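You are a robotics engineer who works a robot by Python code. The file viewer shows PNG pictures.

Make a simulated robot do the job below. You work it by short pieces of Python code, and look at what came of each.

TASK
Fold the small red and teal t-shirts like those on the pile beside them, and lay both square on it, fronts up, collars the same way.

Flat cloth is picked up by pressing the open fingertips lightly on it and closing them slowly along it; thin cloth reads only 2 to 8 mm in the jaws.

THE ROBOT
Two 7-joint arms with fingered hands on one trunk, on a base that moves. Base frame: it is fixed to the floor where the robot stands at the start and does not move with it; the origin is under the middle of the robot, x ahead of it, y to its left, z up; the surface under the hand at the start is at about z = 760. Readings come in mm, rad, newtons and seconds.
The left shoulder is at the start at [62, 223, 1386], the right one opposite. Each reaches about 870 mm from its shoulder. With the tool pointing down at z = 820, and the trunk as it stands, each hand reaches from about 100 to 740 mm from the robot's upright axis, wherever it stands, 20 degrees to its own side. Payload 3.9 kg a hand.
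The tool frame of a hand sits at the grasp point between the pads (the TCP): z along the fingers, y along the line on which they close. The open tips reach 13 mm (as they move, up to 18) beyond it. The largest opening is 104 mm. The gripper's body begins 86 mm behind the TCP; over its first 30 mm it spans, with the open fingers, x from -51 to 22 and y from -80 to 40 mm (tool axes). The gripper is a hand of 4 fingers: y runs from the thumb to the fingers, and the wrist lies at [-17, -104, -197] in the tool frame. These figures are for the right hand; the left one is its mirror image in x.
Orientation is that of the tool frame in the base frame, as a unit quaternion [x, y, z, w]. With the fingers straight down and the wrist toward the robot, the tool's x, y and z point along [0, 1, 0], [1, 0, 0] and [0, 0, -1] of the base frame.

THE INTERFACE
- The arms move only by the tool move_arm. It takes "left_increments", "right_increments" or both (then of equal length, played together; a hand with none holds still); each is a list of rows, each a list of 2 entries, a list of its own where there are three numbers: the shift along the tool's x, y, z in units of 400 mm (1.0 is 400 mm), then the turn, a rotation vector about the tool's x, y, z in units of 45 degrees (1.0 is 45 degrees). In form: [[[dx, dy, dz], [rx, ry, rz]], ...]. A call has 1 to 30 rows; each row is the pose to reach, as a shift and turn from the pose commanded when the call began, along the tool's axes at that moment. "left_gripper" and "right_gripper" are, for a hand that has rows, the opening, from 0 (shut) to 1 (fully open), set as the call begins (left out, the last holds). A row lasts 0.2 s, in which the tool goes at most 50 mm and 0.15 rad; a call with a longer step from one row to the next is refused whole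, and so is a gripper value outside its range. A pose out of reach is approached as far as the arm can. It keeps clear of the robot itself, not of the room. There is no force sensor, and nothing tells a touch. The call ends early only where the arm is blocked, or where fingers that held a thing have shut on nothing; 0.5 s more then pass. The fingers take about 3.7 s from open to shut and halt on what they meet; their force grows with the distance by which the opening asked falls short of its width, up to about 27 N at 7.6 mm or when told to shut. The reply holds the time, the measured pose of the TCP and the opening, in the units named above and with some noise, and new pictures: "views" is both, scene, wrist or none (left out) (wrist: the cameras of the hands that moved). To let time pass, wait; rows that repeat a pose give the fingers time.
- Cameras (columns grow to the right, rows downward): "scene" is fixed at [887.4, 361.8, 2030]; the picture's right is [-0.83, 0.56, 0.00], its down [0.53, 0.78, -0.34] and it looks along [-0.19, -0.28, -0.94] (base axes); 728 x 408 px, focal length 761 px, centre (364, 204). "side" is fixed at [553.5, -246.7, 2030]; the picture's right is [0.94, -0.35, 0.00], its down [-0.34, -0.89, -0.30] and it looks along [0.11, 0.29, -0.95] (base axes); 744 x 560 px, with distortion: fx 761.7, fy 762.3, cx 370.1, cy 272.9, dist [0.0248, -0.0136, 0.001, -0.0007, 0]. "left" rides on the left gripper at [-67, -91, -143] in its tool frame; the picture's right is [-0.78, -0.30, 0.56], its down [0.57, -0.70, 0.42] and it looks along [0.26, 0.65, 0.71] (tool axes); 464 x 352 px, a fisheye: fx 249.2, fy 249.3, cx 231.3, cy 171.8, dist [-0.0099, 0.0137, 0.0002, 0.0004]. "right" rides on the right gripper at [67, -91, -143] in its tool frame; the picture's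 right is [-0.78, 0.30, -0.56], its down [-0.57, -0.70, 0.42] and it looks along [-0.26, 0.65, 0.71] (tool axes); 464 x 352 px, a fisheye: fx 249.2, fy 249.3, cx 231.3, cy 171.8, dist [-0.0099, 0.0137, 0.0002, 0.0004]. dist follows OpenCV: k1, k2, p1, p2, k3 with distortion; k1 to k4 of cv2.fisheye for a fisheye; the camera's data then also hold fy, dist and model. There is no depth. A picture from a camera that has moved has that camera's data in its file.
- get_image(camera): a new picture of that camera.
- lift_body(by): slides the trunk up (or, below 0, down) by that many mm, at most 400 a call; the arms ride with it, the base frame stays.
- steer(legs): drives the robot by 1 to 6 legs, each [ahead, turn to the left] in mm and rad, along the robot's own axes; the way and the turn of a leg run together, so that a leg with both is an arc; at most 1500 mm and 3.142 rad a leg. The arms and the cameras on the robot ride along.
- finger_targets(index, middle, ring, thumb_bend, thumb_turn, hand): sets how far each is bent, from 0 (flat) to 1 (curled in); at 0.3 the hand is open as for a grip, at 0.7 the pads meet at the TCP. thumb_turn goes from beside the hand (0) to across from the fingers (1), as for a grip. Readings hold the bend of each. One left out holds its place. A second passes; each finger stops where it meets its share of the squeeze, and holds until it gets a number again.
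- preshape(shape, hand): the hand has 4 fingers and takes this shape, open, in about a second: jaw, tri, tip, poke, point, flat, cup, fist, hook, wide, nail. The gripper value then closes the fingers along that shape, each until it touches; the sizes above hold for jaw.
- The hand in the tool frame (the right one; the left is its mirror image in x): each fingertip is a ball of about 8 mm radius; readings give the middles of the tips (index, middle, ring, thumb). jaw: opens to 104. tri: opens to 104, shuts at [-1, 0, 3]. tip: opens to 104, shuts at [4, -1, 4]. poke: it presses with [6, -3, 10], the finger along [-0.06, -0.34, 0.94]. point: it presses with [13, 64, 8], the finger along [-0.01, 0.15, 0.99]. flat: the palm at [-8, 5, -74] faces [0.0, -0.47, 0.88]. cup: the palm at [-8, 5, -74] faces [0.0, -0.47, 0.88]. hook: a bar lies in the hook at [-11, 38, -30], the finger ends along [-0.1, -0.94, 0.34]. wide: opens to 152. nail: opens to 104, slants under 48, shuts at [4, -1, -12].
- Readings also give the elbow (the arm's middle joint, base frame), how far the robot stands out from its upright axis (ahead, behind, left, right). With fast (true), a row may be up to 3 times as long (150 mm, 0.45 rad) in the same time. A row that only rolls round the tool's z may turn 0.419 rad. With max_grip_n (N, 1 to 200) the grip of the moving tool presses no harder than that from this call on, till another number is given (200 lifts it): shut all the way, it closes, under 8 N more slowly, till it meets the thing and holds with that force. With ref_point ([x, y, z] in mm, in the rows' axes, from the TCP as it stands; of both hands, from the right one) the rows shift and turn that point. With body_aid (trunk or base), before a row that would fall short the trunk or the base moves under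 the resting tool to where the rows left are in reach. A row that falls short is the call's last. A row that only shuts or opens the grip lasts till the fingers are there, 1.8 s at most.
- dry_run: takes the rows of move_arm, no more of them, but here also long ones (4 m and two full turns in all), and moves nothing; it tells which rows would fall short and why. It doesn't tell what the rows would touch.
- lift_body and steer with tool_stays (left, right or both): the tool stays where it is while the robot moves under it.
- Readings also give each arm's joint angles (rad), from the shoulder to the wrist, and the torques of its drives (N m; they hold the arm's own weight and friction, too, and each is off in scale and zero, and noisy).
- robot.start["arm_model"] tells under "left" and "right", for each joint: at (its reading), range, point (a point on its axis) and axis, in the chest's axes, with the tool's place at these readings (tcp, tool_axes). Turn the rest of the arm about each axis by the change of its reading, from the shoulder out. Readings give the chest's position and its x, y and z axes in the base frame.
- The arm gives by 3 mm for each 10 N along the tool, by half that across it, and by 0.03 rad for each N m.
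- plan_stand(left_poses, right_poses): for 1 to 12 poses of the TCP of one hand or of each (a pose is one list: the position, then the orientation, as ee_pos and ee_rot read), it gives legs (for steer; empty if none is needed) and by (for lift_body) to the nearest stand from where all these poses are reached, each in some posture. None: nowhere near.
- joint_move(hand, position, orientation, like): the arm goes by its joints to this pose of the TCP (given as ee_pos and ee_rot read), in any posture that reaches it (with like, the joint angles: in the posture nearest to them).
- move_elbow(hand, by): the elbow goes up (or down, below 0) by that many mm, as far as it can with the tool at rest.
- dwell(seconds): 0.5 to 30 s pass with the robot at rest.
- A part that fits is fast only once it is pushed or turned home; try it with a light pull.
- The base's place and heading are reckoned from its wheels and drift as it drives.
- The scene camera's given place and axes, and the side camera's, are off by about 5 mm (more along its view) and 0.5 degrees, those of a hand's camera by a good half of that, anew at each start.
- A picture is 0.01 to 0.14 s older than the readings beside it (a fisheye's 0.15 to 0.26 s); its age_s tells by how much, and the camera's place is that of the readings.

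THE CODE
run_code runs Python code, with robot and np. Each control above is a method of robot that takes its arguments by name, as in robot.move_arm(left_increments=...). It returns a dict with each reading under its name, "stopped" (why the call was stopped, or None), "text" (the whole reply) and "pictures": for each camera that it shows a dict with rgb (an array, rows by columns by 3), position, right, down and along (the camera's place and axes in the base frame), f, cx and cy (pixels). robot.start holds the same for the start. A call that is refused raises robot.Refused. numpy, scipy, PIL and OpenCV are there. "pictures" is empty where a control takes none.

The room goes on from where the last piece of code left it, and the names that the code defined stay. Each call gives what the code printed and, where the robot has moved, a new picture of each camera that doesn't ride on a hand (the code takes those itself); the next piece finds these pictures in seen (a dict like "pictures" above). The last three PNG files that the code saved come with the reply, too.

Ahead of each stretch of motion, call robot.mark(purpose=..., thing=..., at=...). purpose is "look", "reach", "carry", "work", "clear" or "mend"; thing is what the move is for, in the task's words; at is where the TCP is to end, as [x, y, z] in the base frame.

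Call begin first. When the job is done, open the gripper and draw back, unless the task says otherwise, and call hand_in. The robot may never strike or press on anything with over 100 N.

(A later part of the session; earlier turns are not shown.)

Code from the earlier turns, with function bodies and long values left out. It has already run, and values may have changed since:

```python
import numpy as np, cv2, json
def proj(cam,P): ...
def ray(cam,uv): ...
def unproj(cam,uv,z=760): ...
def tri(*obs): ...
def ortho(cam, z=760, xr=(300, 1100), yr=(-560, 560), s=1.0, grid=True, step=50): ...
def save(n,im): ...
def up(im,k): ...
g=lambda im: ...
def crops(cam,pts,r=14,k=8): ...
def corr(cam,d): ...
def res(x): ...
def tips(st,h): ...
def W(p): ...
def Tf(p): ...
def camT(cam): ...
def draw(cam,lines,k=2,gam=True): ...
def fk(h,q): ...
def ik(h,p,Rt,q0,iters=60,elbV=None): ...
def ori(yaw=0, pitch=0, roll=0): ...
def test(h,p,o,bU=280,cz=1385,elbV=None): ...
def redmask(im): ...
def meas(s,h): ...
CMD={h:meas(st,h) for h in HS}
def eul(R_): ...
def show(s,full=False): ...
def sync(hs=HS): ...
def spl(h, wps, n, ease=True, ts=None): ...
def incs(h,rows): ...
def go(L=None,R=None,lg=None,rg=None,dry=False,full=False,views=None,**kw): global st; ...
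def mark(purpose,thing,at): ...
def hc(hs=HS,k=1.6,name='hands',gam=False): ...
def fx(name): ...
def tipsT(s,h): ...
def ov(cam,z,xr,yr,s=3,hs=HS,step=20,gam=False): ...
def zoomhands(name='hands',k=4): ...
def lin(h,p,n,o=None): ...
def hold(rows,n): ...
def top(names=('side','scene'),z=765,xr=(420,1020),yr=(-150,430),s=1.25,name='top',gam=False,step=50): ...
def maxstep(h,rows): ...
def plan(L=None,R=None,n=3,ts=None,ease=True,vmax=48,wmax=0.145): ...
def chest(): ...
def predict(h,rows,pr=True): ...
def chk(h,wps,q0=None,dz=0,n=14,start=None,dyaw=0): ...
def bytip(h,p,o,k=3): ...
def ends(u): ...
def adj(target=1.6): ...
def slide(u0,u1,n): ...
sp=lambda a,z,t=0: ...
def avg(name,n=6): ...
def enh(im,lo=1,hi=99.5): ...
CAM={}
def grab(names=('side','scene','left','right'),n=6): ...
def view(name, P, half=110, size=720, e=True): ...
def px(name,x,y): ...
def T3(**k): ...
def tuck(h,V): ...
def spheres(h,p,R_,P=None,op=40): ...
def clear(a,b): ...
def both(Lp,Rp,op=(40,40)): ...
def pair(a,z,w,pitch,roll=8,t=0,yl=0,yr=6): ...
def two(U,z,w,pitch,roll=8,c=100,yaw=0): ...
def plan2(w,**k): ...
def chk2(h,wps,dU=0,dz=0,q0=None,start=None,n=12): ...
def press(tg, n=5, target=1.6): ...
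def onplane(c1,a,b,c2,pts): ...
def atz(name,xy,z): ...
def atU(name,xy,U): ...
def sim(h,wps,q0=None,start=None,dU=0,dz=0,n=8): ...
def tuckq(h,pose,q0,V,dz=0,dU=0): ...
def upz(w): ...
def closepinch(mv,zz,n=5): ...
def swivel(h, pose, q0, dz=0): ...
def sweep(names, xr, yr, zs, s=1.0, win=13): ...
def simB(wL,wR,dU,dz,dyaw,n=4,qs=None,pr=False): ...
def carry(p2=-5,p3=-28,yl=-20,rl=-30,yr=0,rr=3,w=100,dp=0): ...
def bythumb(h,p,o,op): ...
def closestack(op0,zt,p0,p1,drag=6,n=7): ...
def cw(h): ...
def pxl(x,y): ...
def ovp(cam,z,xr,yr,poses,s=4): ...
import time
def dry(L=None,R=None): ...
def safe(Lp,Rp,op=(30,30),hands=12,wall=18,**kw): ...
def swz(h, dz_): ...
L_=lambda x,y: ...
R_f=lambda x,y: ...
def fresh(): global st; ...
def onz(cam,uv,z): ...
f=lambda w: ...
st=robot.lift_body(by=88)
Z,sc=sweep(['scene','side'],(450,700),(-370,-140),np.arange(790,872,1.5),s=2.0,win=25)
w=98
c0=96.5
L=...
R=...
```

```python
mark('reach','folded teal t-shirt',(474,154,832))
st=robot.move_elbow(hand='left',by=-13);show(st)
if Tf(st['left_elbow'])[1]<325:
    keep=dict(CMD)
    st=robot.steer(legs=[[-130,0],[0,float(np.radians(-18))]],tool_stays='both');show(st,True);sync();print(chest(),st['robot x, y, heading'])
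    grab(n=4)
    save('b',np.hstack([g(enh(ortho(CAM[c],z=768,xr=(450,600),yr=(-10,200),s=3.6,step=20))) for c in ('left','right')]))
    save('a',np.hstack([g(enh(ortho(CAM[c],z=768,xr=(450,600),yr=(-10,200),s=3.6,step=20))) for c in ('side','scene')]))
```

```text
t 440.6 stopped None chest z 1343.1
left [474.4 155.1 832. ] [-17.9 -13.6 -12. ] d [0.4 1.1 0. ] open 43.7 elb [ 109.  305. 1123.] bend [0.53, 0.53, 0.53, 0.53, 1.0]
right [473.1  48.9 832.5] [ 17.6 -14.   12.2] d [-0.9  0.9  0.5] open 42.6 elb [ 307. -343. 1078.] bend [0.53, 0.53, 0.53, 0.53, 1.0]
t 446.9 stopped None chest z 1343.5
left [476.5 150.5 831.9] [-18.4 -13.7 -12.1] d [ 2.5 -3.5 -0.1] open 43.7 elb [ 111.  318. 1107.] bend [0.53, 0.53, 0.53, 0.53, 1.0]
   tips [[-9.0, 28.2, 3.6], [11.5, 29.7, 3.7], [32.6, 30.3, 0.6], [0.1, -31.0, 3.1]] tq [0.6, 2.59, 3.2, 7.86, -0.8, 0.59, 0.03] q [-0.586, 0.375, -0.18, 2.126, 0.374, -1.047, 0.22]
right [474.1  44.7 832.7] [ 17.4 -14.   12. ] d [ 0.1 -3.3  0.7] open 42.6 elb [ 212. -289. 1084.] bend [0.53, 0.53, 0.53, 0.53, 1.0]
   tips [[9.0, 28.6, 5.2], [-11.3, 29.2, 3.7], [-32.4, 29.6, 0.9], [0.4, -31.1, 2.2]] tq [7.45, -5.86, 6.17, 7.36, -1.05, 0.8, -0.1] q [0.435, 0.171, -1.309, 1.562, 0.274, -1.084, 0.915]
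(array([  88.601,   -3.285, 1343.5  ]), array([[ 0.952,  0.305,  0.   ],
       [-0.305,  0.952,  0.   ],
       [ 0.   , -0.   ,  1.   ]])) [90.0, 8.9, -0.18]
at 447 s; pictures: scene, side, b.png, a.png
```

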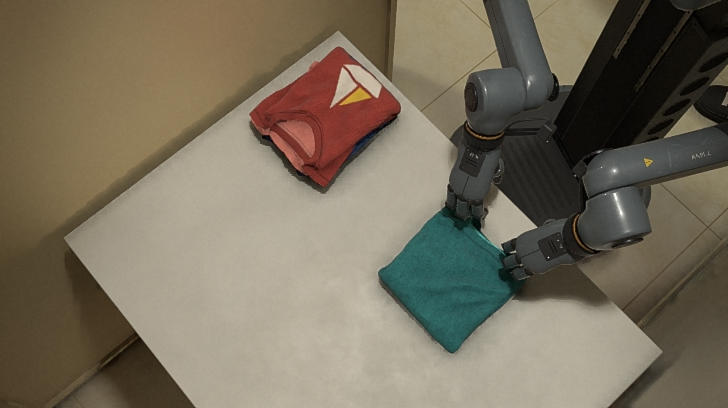

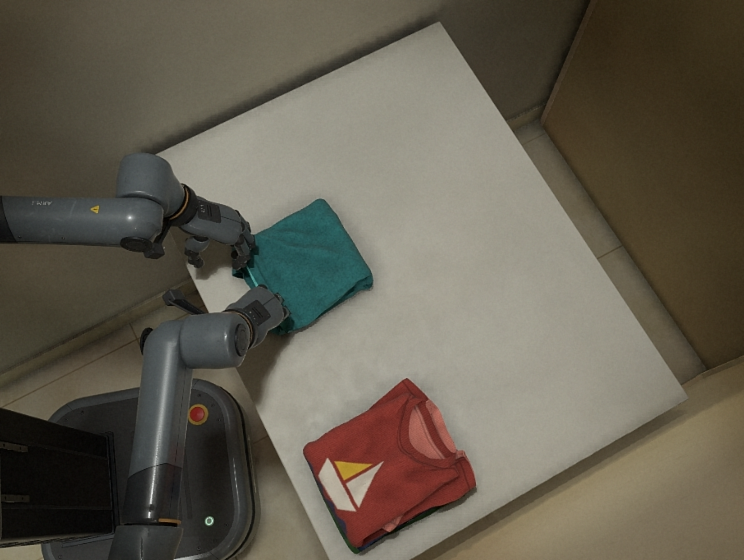

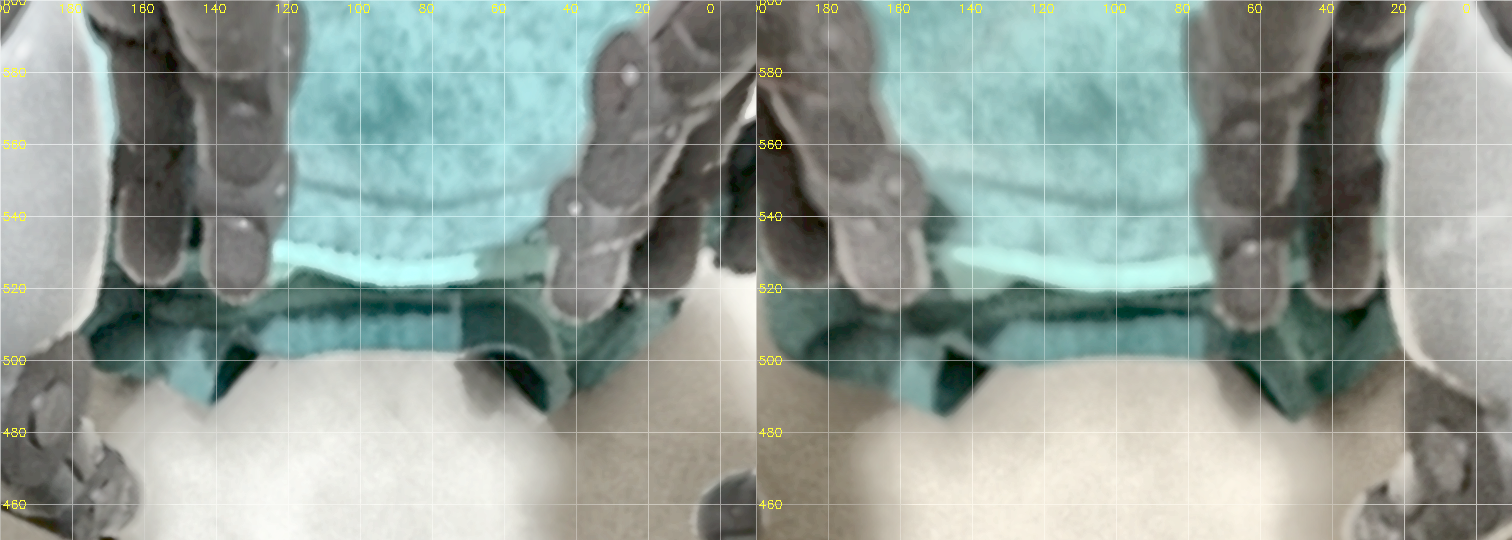

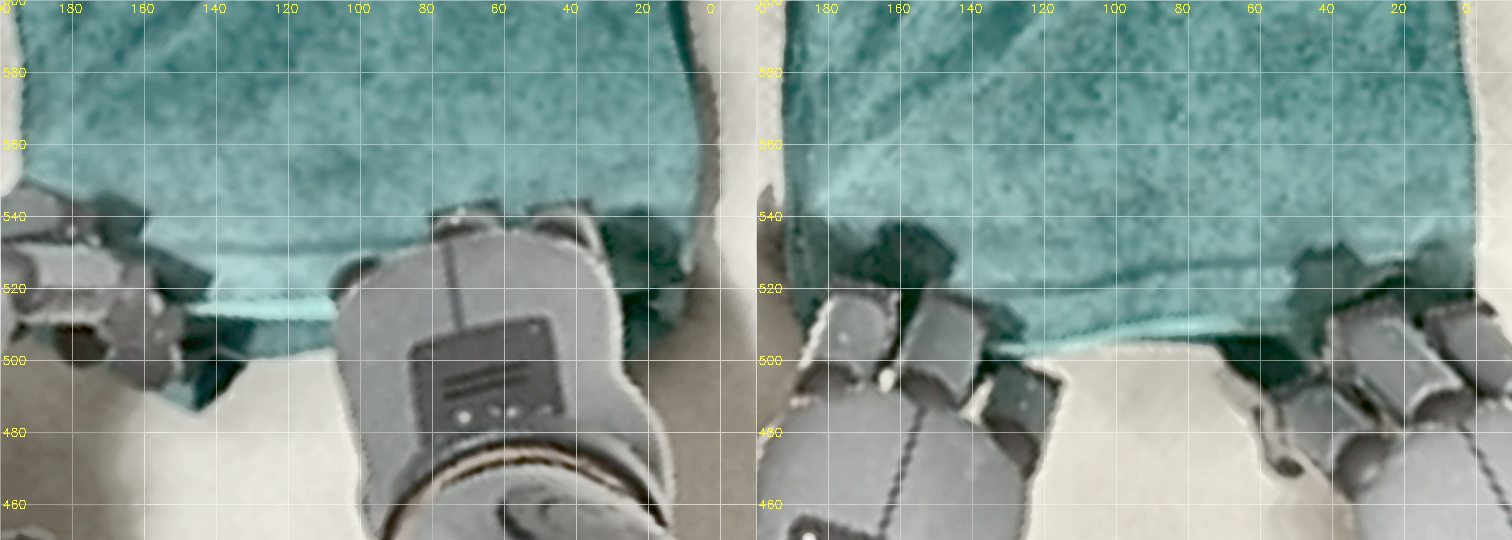

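```python
oL=(-10,14,-12);oR=(10,14,12)
L=[(bythumb('left',(U,147,z),o,39),o) for U,z,o in [(482,815,(-13,6,-12)),(494,790,oL),(498,769.5,oL)]]
R=[(bythumb('right',(U,43,z),o,39),o) for U,z,o in [(480,815,(13,6,12)),(491,790,oR),(495,769.5,oR)]]
Lp,Rp=plan(L,R,n=9,ts=[0.5,0.78,1])
mark('reach','folded teal t-shirt',R[-1][0])
if safe(Lp,Rp,op=(39,39),lg=0.38,rg=0.38,full=True):
    print(tipsT(st,'left').round(),tipsT(st,'right').round())
    grab(('left','right'),n=3)
    save('a',np.hstack([g(view('left',CMD['left'][0],70)),g(view('right',CMD['right'][0],70))]))
    save('b',np.hstack([g(view('right',CMD['left'][0],70)),g(view('left',CMD['right'][0],70))]))
```

```text
left 9 rows; max err 0.0 0.00 outer elbow [ 107.  316. 1107.] outer wrist [395. 225. 988.] end q [-0.64  0.16 -0.17  1.83  0.24 -0.29  0.09]
right 9 rows; max err 0.0 0.00 outer elbow [ 201. -292. 1080.] outer wrist [393. -35. 988.] end q [ 0.16  0.08 -1.21  1.16 -0.74 -0.47  1.44]
hands 21 (row 8) left wall 73 right wall 87 lowest body z 785
DRY: every row is in reach
t 449.0 stopped None chest z 1343.6
left [523.  143.5 780.6] [-10.2  14.  -12.1] d [-0.7  0.4  1.6] open 39.5 elb [  83.  272. 1099.] bend [0.55, 0.55, 0.54, 0.55, 1.0]
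   tips [[-9.0, 28.0, 3.3], [11.3, 27.0, 4.0], [32.1, 27.7, -0.3], [0.3, -27.3, 2.3]] tq [-0.78, 1.95, 1.56, 6.9, -0.72, 0.6, -0.01] q [-0.634, 0.194, -0.19, 1.822, 0.195, -0.271, 0.159]
right [519.6  47.4 781.5] [10.2 13.9 11.9] d [-1.1  0.5  2.5] open 39.3 elb [ 144. -247. 1058.] bend [0.55, 0.55, 0.55, 0.55, 1.0]
   tips [[9.4, 27.3, 4.2], [-10.6, 27.9, 4.0], [-33.1, 26.8, 1.4], [-1.1, -27.8, 4.1]] tq [4.11, -6.81, 0.79, 6.0, -0.28, 0.38, -0.1] q [0.157, 0.077, -1.199, 1.171, -0.719, -0.471, 1.405]
[[548. 129. 786.]
 [552. 149. 781.]
 [557. 169. 781.]
 [497. 148. 772.]] [[544.  62. 786.]
 [549.  43. 782.]
 [553.  21. 780.]
 [494.  43. 771.]]
at 449 s; pictures: scene, side, a.png, b.png
```

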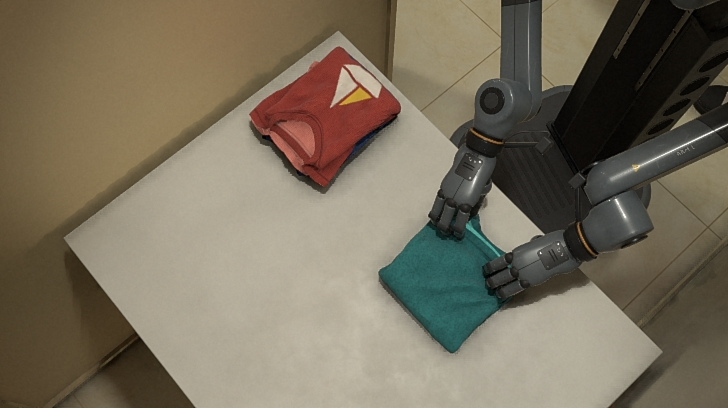

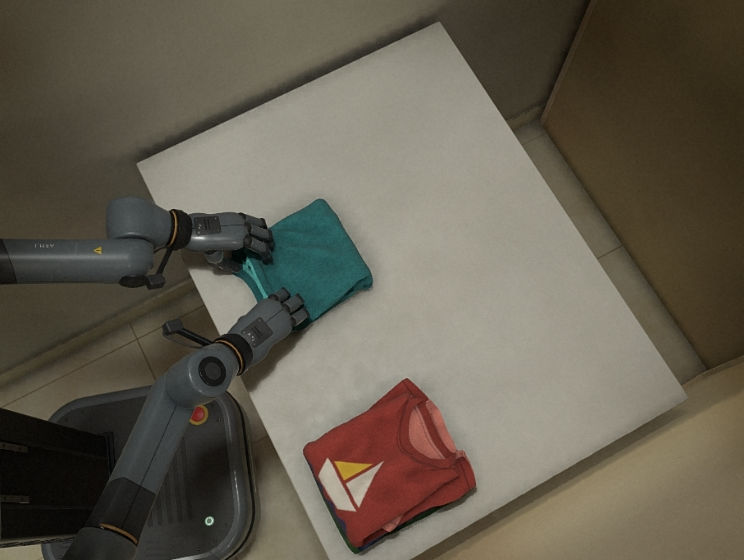

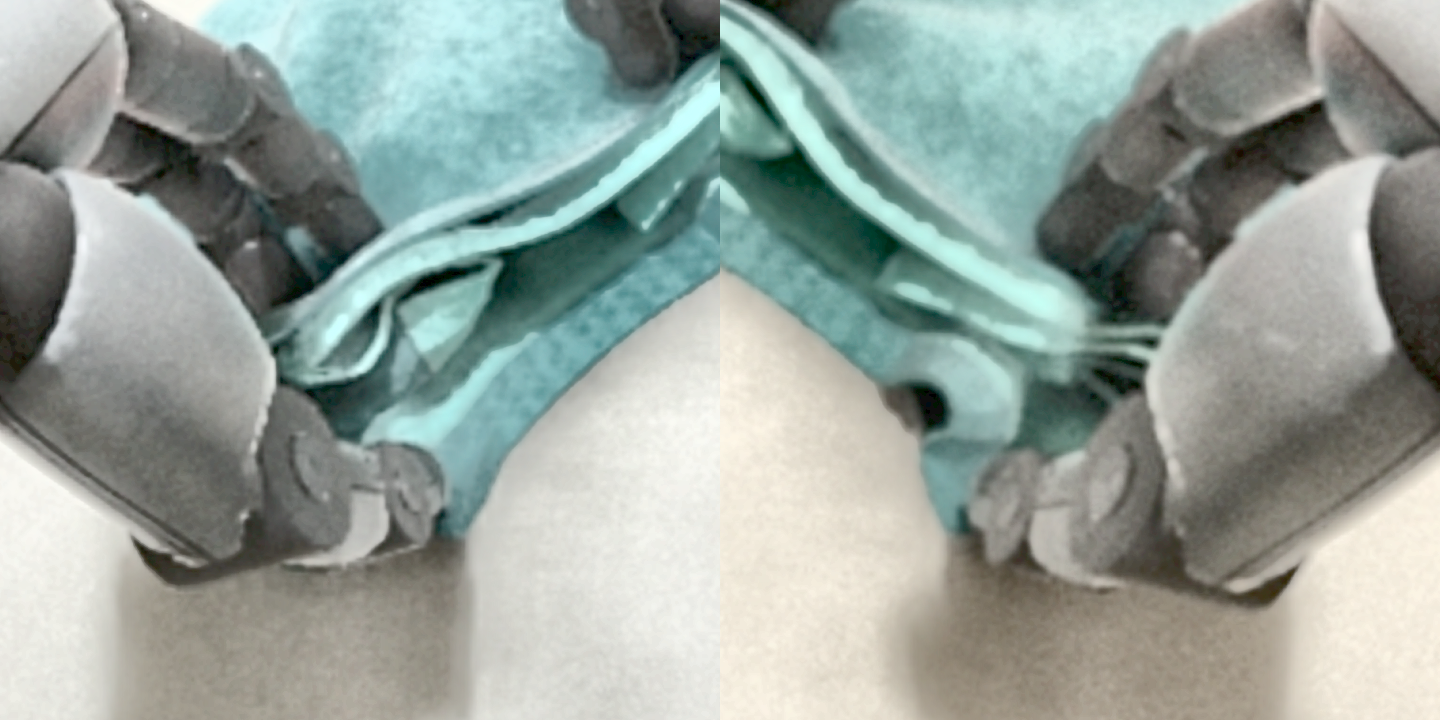

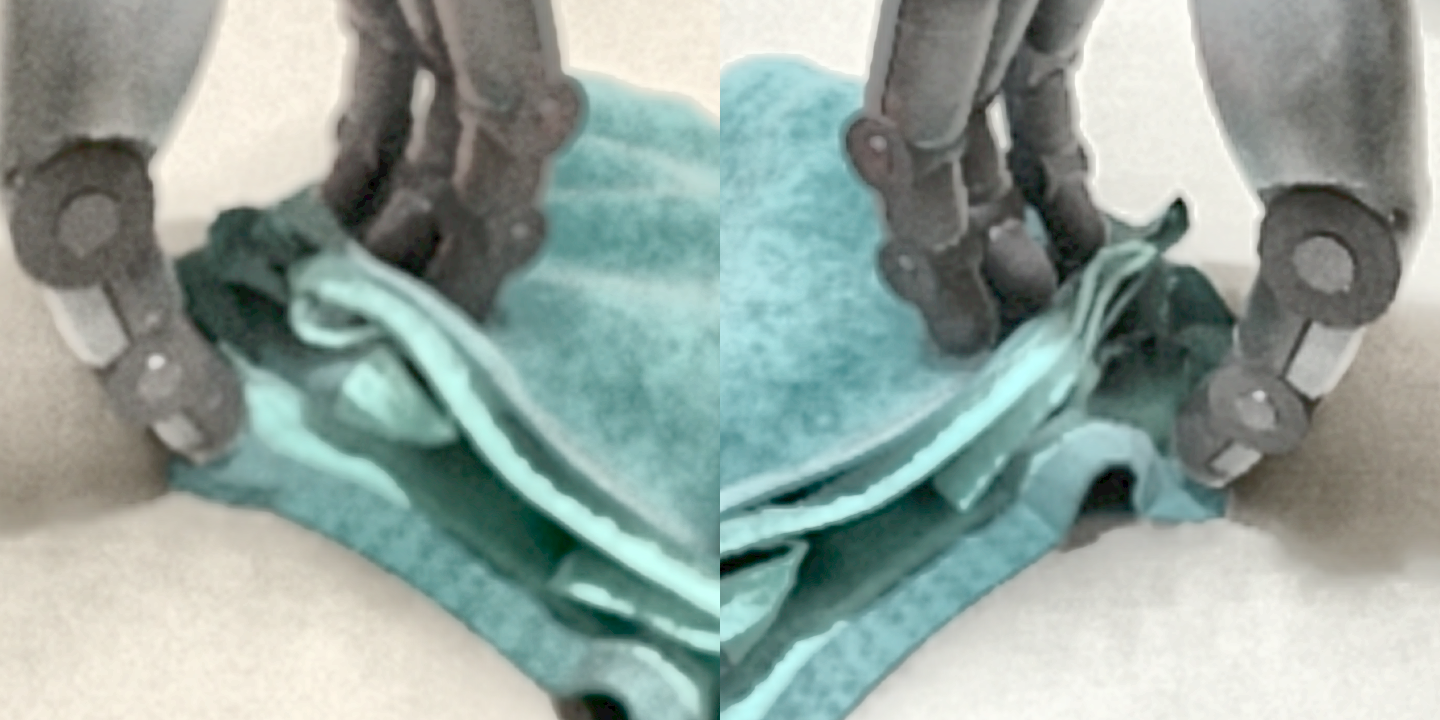

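```python
Lp,Rp=closestack(39,{'left':767.6,'right':768.2},15,27)
mark('work','folded teal t-shirt: pinch the collar end',Rp[-1][0])
if safe(Lp,Rp,op=(10,10),lg=0,rg=0,full=True):
    grab(('left','right'),n=3)
    save('b',np.hstack([g(view('right',CMD['left'][0],70)),g(view('left',CMD['right'][0],70))]))
```

```text
left 9 rows; max err 0.0 0.00 outer elbow [  82.  270. 1099.] outer wrist [368. 229. 897.] end q [-0.62  0.19 -0.21  1.68  0.22  0.08  0.09]
right 9 rows; max err 0.0 0.00 outer elbow [ 153. -252. 1061.] outer wrist [365. -39. 898.] end q [ 0.19  0.08 -1.14  0.97 -1.63 -0.37  2.27]
hands 23 (row 0) left wall 119 right wall 146 lowest body z 778
DRY: every row is in reach
t 451.6 stopped None chest z 1343.5
left [534.1 140.8 779.8] [ -9.9  27.2 -12.1] d [-0.3 -0.4  3.3] open 0.0 elb [  85.  269. 1098.] bend [0.68, 0.7, 0.71, 0.69, 1.0]
   tips [[-6.9, 5.9, 5.6], [11.2, 5.4, 5.3], [29.5, 2.5, 0.3], [0.5, -11.6, 3.6]] tq [-1.89, 2.09, 1.46, 4.02, -0.51, 0.0, -0.13] q [-0.628, 0.19, -0.213, 1.696, 0.218, 0.077, 0.093]
right [531.1  49.8 780.8] [10.  27.2 12.1] d [-0.3  1.   3.7] open 0.0 elb [ 155. -255. 1061.] bend [0.69, 0.69, 0.71, 0.69, 1.0]
   tips [[7.5, 5.9, 5.1], [-11.6, 6.3, 6.6], [-30.3, 1.8, 0.5], [-0.2, -12.4, 3.1]] tq [3.37, -3.74, 1.89, 3.82, 0.36, 0.1, -0.18] q [0.195, 0.089, -1.166, 0.993, -1.59, -0.386, 2.248]
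at 452 s; pictures: scene, side, b.png
```

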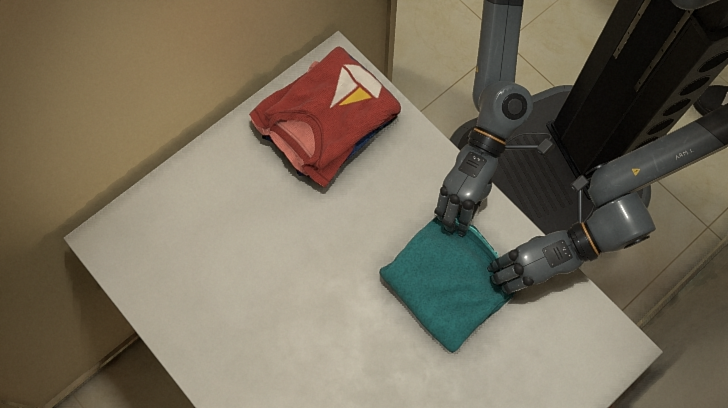

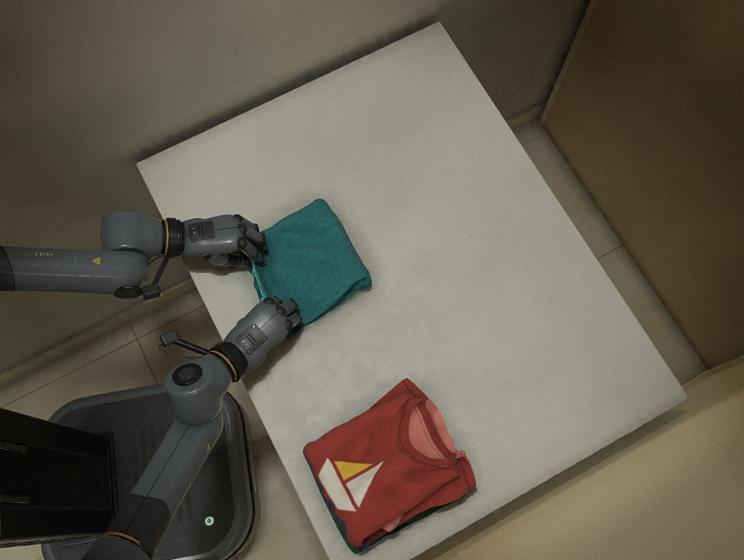

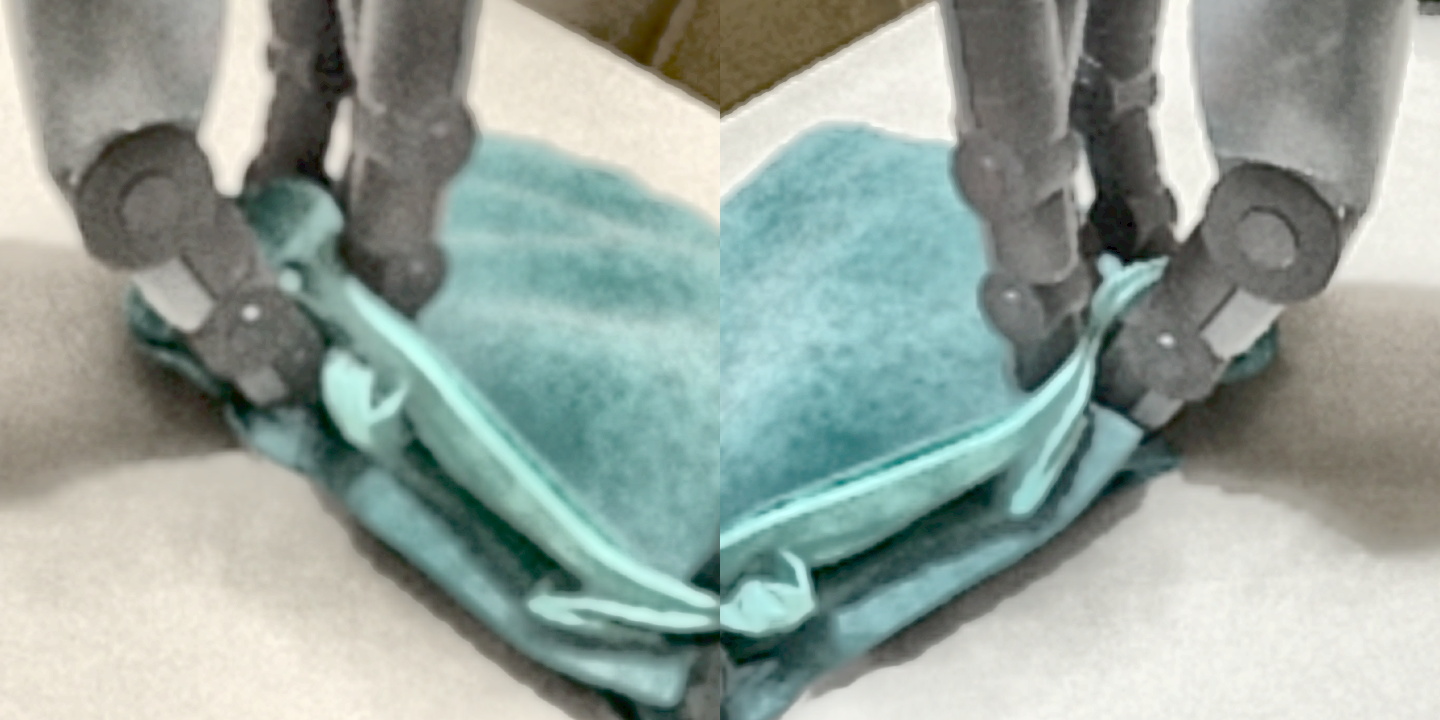

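```python
L=[((535,142,800),(-10,24,-12)),((545,143,835),(-10,17,-13))];R=[((533,48,800),(10,24,12)),((545,47,835),(10,17,12))]
Lp,Rp=plan(f(L),f(R),n=5)
mark('carry','folded teal t-shirt',(545,47,835))
if safe(Lp,Rp,op=(5,5),full=True):
    grab(('left','right'),n=3)
    save('b',np.hstack([g(view('right',CMD['left'][0]-[0,20,25],100)),g(view('left',CMD['right'][0]-[0,-20,25],100))]))
```

```text
left 5 rows; max err 0.0 0.00 outer elbow [  81.  285. 1105.] outer wrist [403. 230. 984.] end q [-0.65  0.24 -0.17  1.97  0.21 -0.34  0.2 ]
right 5 rows; max err 0.0 0.00 outer elbow [ 148. -253. 1060.] outer wrist [367. -39. 906.] end q [ 0.14  0.08 -1.14  1.33 -0.61 -0.54  1.21]
hands 26 (row 2) left wall 104 right wall 148 lowest body z 786
DRY: every row is in reach
t 453.4 stopped None chest z 1343.1
left [544.4 142.9 834.9] [ -9.9  16.9 -13.2] d [-0.6 -0.1 -0.1] open 0.0 elb [  81.  284. 1105.] bend [0.67, 0.7, 0.72, 0.69, 1.0]
   tips [[-6.9, 5.9, 5.6], [11.2, 5.4, 5.3], [29.1, -0.1, -0.3], [-0.4, -10.7, 3.5]] tq [-0.03, 2.69, 2.76, 8.11, -0.77, 0.97, 0.03] q [-0.658, 0.236, -0.176, 1.976, 0.201, -0.34, 0.202]
right [544.8  46.9 834.9] [ 9.9 17.3 11.9] d [-0.2 -0.1 -0.1] open 0.0 elb [ 146. -256. 1059.] bend [0.69, 0.69, 0.71, 0.69, 1.0]
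   tips [[7.5, 5.9, 5.1], [-11.6, 6.3, 6.6], [-29.5, 1.6, 1.3], [-0.2, -12.4, 3.1]] tq [5.52, -7.95, 3.73, 8.09, -1.19, 0.65, -0.04] q [0.168, 0.099, -1.169, 1.332, -0.625, -0.546, 1.269]
at 453 s; pictures: scene, side, b.png
```

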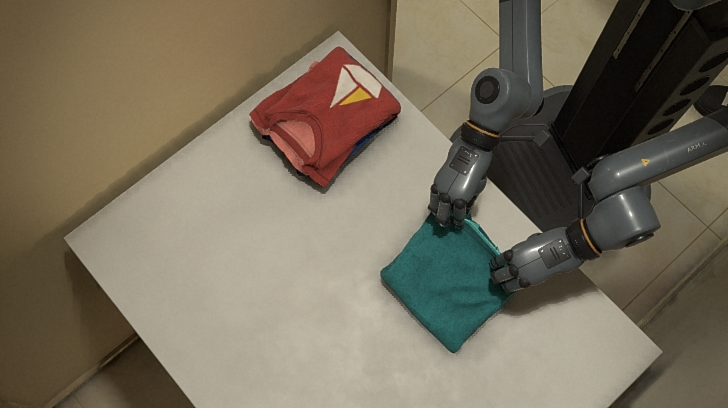

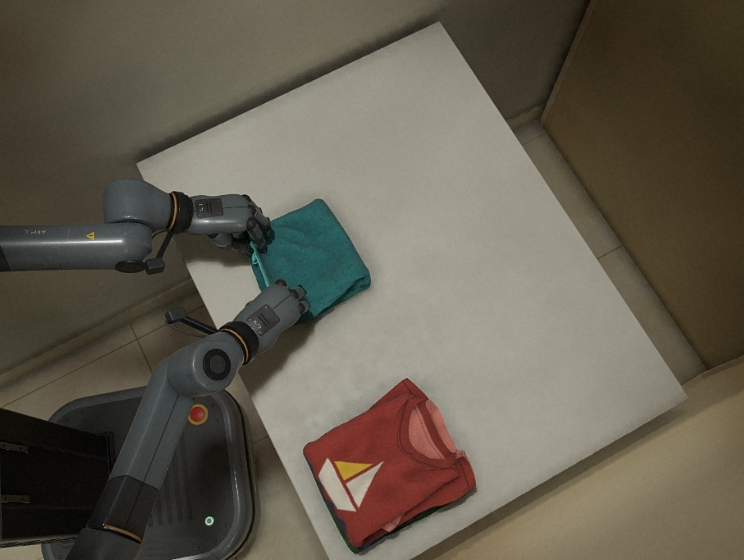

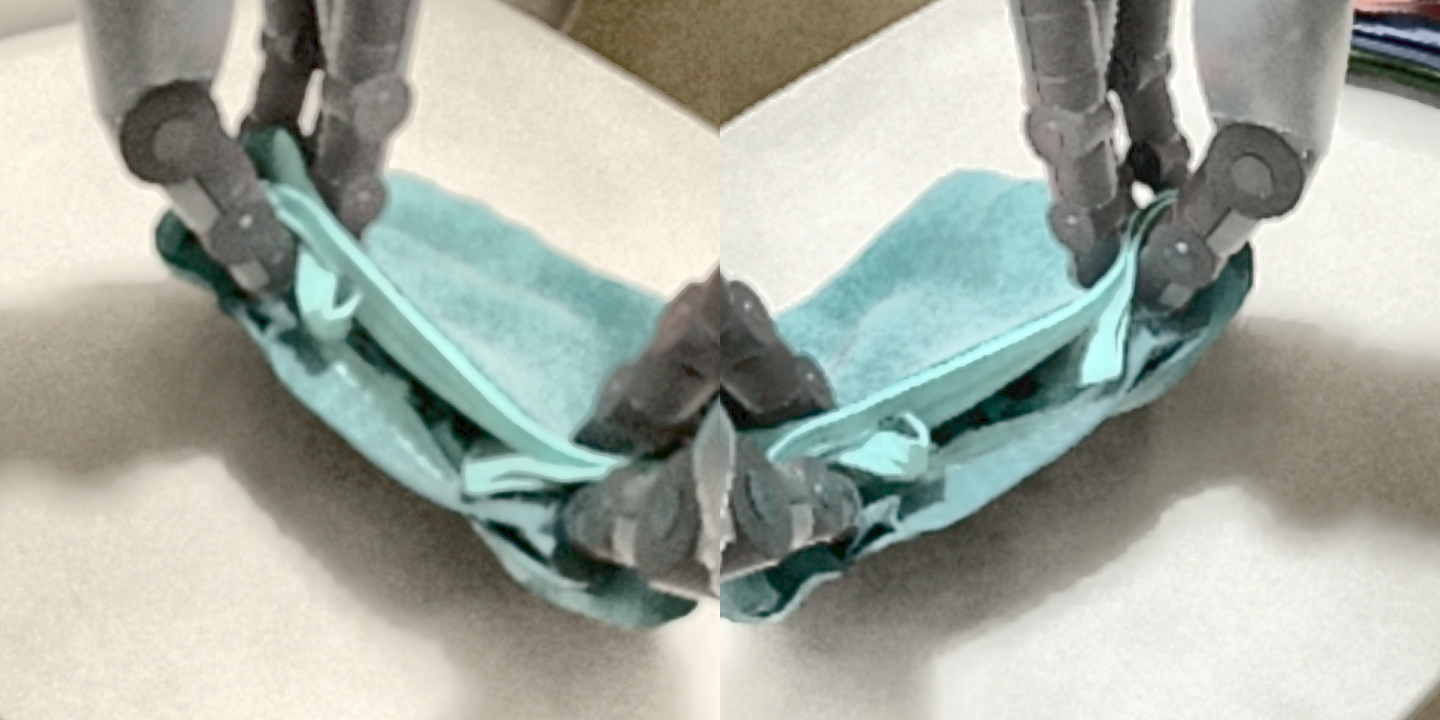

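```python
w=97
def path(Um,Vm,Ue,Ve,ze):
    L=[((585,65+w/2,935),(-12,6,-17)),((Um,Vm+w/2,1045),(-16,0,-23)),((Ue,Ve+w/2,ze),(-19,-3,-30))]
    R=[((585,65-w/2,935),(9,6,11)),((Um,Vm-w/2,1045),(5,0,9)),((Ue,Ve-w/2,ze),(1,-3,5))]
    return plan(f(L),f(R),n=14)
for a_ in [(560,-60,485,-215,1062),(530,-30,470,-215,1062),(510,-20,460,-215,1062)]:
    Lp,Rp=path(*a_);print(a_,np.round(both(Lp,Rp,(5,5)),1));dry(Lp,Rp)
    print([o[3][3].round().tolist() for o in predict('right',Rp,False)[::2]])
```

```text
left 14 rows; max err 0.0 0.00 outer elbow [ 148.  318. 1093.] outer wrist [413. 230. 998.] end q [-0.04  0.13 -0.73  2.3  -0.01 -1.42  0.92]
right 14 rows; max err 0.0 0.00 outer elbow [  97. -437. 1131.] outer wrist [ 391. -299. 1262.] end q [ 0.16  0.76 -0.51  2.4   0.52 -1.45  0.66]
hands 26 (row 0) left wall 71 right wall 19 lowest body z 855
(560, -60, 485, -215, 1062) [26.2 71.4 19.2  0. ]
DRY: every row is in reach
[[157.0, -261.0, 1061.0], [203.0, -281.0, 1078.0], [221.0, -304.0, 1091.0], [217.0, -339.0, 1100.0], [197.0, -374.0, 1108.0], [157.0, -408.0, 1116.0], [107.0, -434.0, 1129.0]]
left 14 rows; max err 17.8 0.04 outer elbow [ 159.  319. 1091.] outer wrist [414. 229. 998.] end q [-0.17 -0.03 -0.75  2.3  -0.13 -1.43  0.77]
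right 14 rows; max err 0.0 0.00 outer elbow [  82. -435. 1129.] outer wrist [ 376. -299. 1262.] end q [ 0.1   0.77 -0.49  2.45  0.5  -1.45  0.65]
hands 26 (row 0) left wall 70 right wall 28 lowest body z 855
(530, -30, 470, -215, 1062) [26.2 70.  28.3 17.8]
DRY: every row is in reach
[[158.0, -261.0, 1061.0], [204.0, -282.0, 1079.0], [220.0, -305.0, 1090.0], [207.0, -336.0, 1094.0], [178.0, -369.0, 1098.0], [136.0, -405.0, 1109.0], [90.0, -431.0, 1126.0]]
left 14 rows; max err 40.9 0.10 outer elbow [ 155.  320. 1092.] outer wrist [415. 229. 998.] end q [-0.43 -0.37 -0.77  2.27 -0.31 -1.4   0.43]
right 14 rows; max err 0.0 0.00 outer elbow [  72. -435. 1130.] outer wrist [ 366. -299. 1262.] end q [ 0.07  0.78 -0.48  2.48  0.49 -1.45  0.65]
hands 26 (row 0) left wall 69 right wall 34 lowest body z 855
(510, -20, 460, -215, 1062) [26.2 69.  34.4 40.9]
DRY: left hand would fall short: row 7, 8, 9, 10, 11, 12, 13, 14 (row 7: the arm would meet the robot's body; short by 7.0 mm and 0.0 rad; another posture of the arm reaches the last pose; with body_aid the robot looks for a place from which the rows are in reach)
[[158.0, -262.0, 1062.0], [205.0, -283.0, 1079.0], [218.0, -306.0, 1090.0], [198.0, -335.0, 1090.0], [167.0, -367.0, 1093.0], [123.0, -404.0, 1107.0], [79.0, -432.0, 1126.0]]
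at 453 s; pictures: scene, side
```

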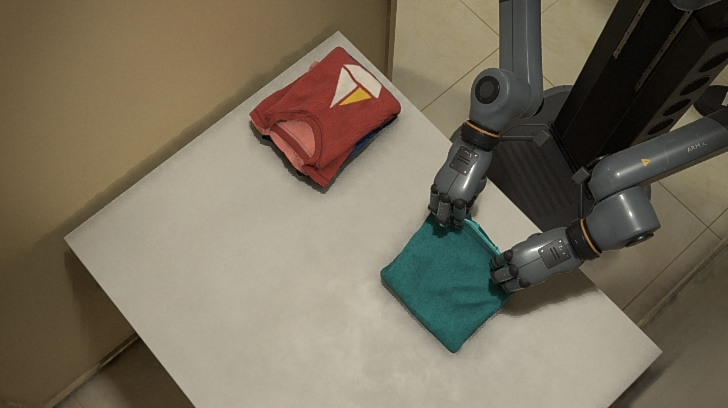

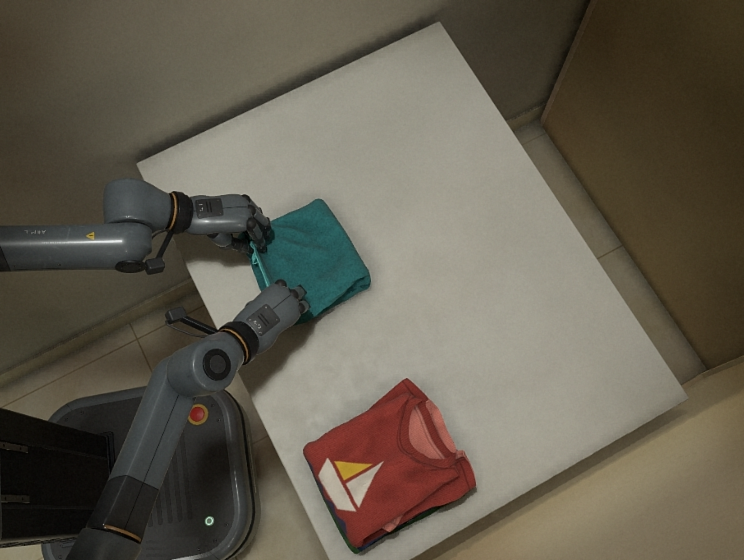

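```python
L=[((590,75+w/2,935),(-12,6,-17)),((570,-30+w/2,1040),(-16,0,-22))]
R=[((590,75-w/2,935),(9,6,11)),((570,-30-w/2,1040),(6,0,9))]
Lp,Rp=plan(f(L),f(R),n=10)
mark('carry','folded teal t-shirt',(570,-78,1040))
if safe(Lp,Rp,op=(5,5),wall=25):
    time.sleep(1.5);grab(n=3)
    P=(570,-30,930)
    save('a',np.hstack([g(view('side',P,150)),g(view('scene',P,150))]))
    save('b',np.hstack([g(view('left',P,170)),g(view('right',P,170))]))
    W_=[(520,-150,1058,-2,-18,-27,3,6),(466,-245,1055,-5,-19,-31,0,4),(458,-259,1026,-6,-19,-32,0,4),(535,-257,978,-15,-19,-32,0,4),(626,-254,882,-28,-19,-32,0,4),(655,-256,866,-28,-19,-32,0,4),(722,-256,875,-4,-19,-30,0,4)]
    L=[((U,V+w/2,z),(yl,p,rl)) for U,V,z,p,yl,rl,yr,rr in W_];R=[((U,V-w/2,z),(yr,p,rr)) for U,V,z,p,yl,rl,yr,rr in W_]
    for E,q in swivel('right',CMD['right'],st['right_joint angles'])[::2]:
        if E[2]<1110 and E[1]<-200: print(E.round(),simB([cw('left')]+L,[cw('right')]+R,0,0,0,qs={'left':st['left_joint angles'],'right':q}))
```

```text
left 10 rows; max err 0.0 0.00 outer elbow [ 159.  329. 1096.] outer wrist [ 434.  231. 1023.] end q [-0.21  0.42 -0.25  2.41  0.37 -1.33  0.64]
right 10 rows; max err 0.0 0.00 outer elbow [ 220. -342. 1103.] outer wrist [ 471. -137. 1231.] end q [ 0.47  0.33 -0.9   2.02  0.26 -1.41  0.82]
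hands 26 (row 0) left wall 60 right wall 35 lowest body z 853
DRY: every row is in reach
t 456.7 stopped None chest z 1344.5
left [ 569.7   17.9 1039.3] [-16.2   0.3 -22.2] d [-0.3 -0.6 -0.7] open 0.0 elb [ 224.  303. 1077.] bend [0.68, 0.7, 0.72, 0.69, 1.0]
right [ 569.6  -74.1 1040.5] [5.8 0.2 8.8] d [-0.4  4.4  0.5] open 0.0 elb [ 230. -363. 1119.] bend [0.7, 0.69, 0.71, 0.69, 1.0]
[ 216. -337. 1103.] {'err': 0, 'hands': 14, 'wl': 82, 'wr': -9, 'torso': -18, 'q4': np.float64(2.41), 'q4min': np.float64(0.83)}
[ 208. -319. 1093.] {'err': 0, 'hands': 14, 'wl': 82, 'wr': 4, 'torso': -18, 'q4': np.float64(2.41), 'q4min': np.float64(0.81)}
[ 200. -300. 1085.] {'err': 0, 'hands': 14, 'wl': 82, 'wr': 17, 'torso': -18, 'q4': np.float64(2.41), 'q4min': np.float64(0.8)}
[ 193. -280. 1078.] {'err': 0, 'hands': 14, 'wl': 82, 'wr': 31, 'torso': -18, 'q4': np.float64(2.41), 'q4min': np.float64(0.79)}
[ 187. -260. 1073.] {'err': 0, 'hands': 14, 'wl': 82, 'wr': 45, 'torso': -18, 'q4': np.float64(2.41), 'q4min': np.float64(0.77)}
[ 181. -239. 1070.] {'err': 0, 'hands': 14, 'wl': 82, 'wr': 45, 'torso': -18, 'q4': np.float64(2.41), 'q4min': np.float64(0.75)}
[ 175. -218. 1068.] {'err': 0, 'hands': 14, 'wl': 82, 'wr': 45, 'torso': -31, 'q4': np.float64(2.41), 'q4min': np.float64(0.74)}
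at 458 s; pictures: scene, side, a.png, b.png
```

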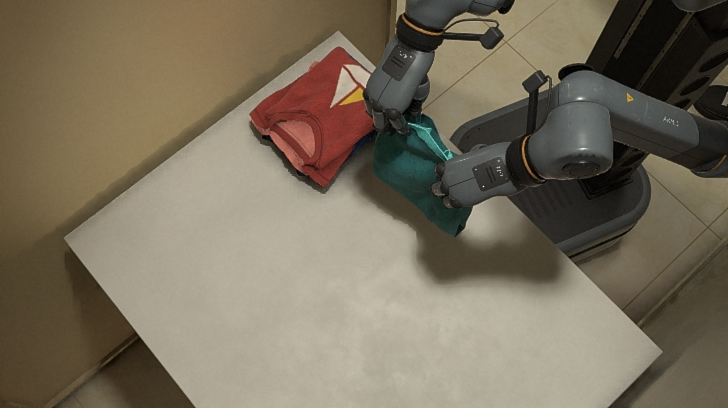

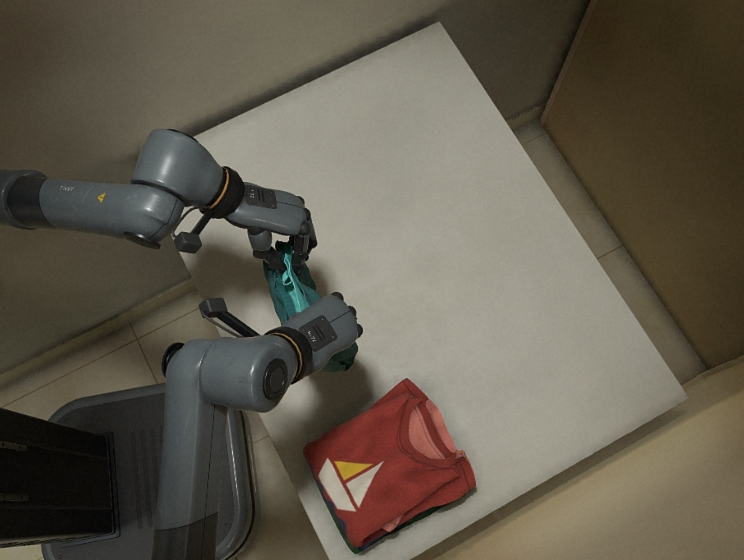

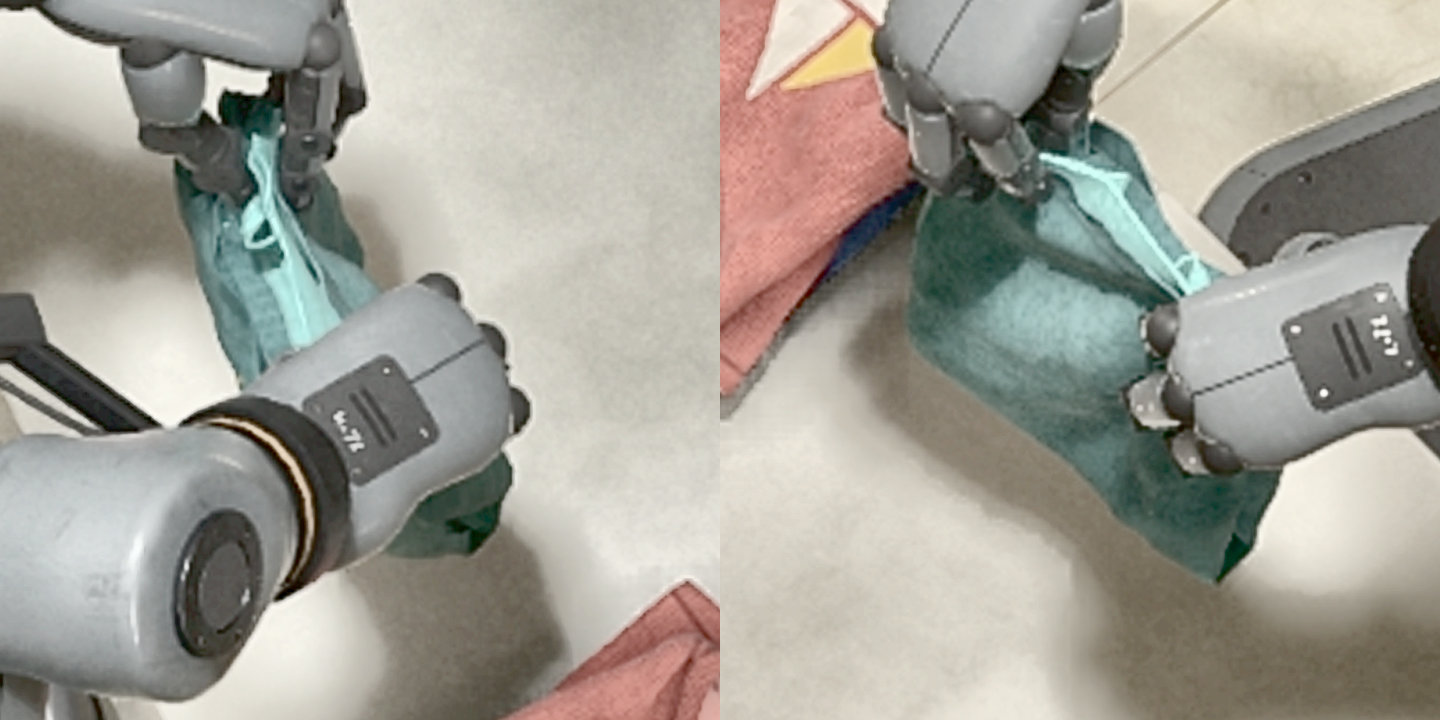

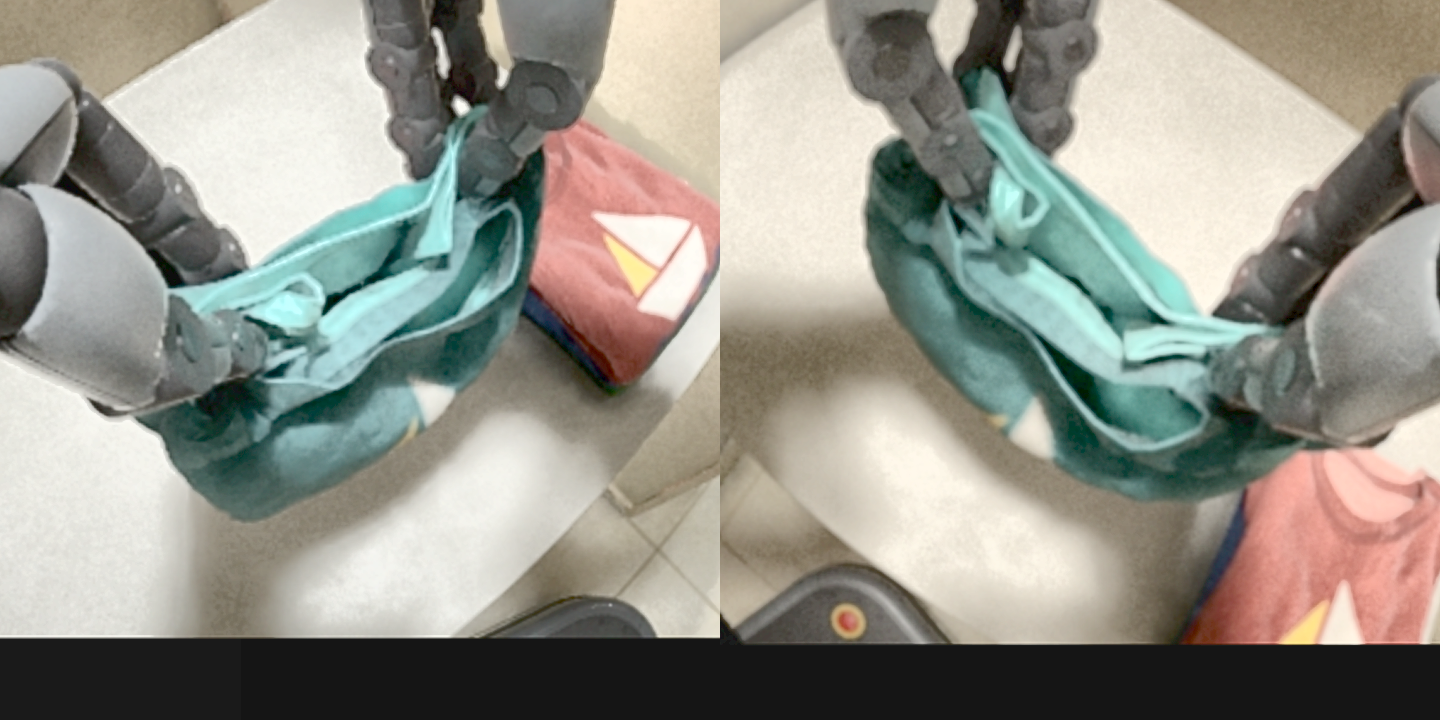

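```python
print(st['right_joint torques'],st['right_joint angles'])
view('side',P,150);view('scene',P,150);view('left',P,170);view('right',P,170)
print('left bottom corner',T3(scene=(1218,582),left=(245,519)))
print('right bottom corner',T3(scene=(912,340),side=(478,552)))
for z in (840,855,870): print(z,atz('scene',(1218,582),z),atz('scene',(912,340),z),atz('side',(478,552),z),atz('side',(400,556),z))
st=robot.move_elbow(hand='right',by=-47);show(st,True)
```

```text
[8.87, 3.02, 9.51, 6.21, -1.46, 0.77, 0.01] [0.538, 0.408, -0.958, 2.035, 0.304, -1.37, 0.913]
left bottom corner (array([564.957,  62.637, 834.434]), array([0.4, 0.4]))
right bottom corner (array([ 584.96 , -109.658,  832.107]), array([4.7, 4.7]))
840 [566.  64. 840.] [ 591. -110.  840.] [ 581. -108.  840.] [550. -94. 840.]
855 [571.  66. 855.] [ 595. -105.  855.] [ 580. -111.  855.] [549. -96. 855.]
870 [576.  69. 870.] [ 600. -101.  870.] [ 579. -114.  870.] [549. -99. 870.]
t 459.3 stopped None chest z 1343.4
left [ 570.3   12.7 1039.6] [-16.2   0.2 -22. ] d [ 0.3 -5.8 -0.4] open 0.0 elb [ 226.  303. 1077.] bend [0.68, 0.7, 0.72, 0.69, 1.0]
   tips [[-6.9, 5.9, 5.6], [11.0, 4.3, 5.2], [29.1, -0.1, -0.3], [-0.4, -10.7, 3.5]] tq [5.7, 2.01, 3.1, 7.49, -0.86, 0.82, 0.0] q [-0.201, 0.417, -0.264, 2.409, 0.354, -1.325, 0.646]
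right [ 570.5  -79.7 1039.4] [5.6 0.1 9. ] d [ 0.5 -1.2 -0.6] open 0.0 elb [ 195. -284. 1076.] bend [0.7, 0.69, 0.71, 0.69, 1.0]
   tips [[7.5, 3.7, 4.0], [-11.6, 6.3, 6.6], [-29.5, 1.6, 1.3], [-0.2, -12.4, 3.1]] tq [8.3, -4.6, 4.02, 7.91, -1.09, 0.99, 0.01] q [0.328, 0.136, -0.787, 1.986, 0.12, -1.461, 0.621]
at 459 s; pictures: scene, side
```

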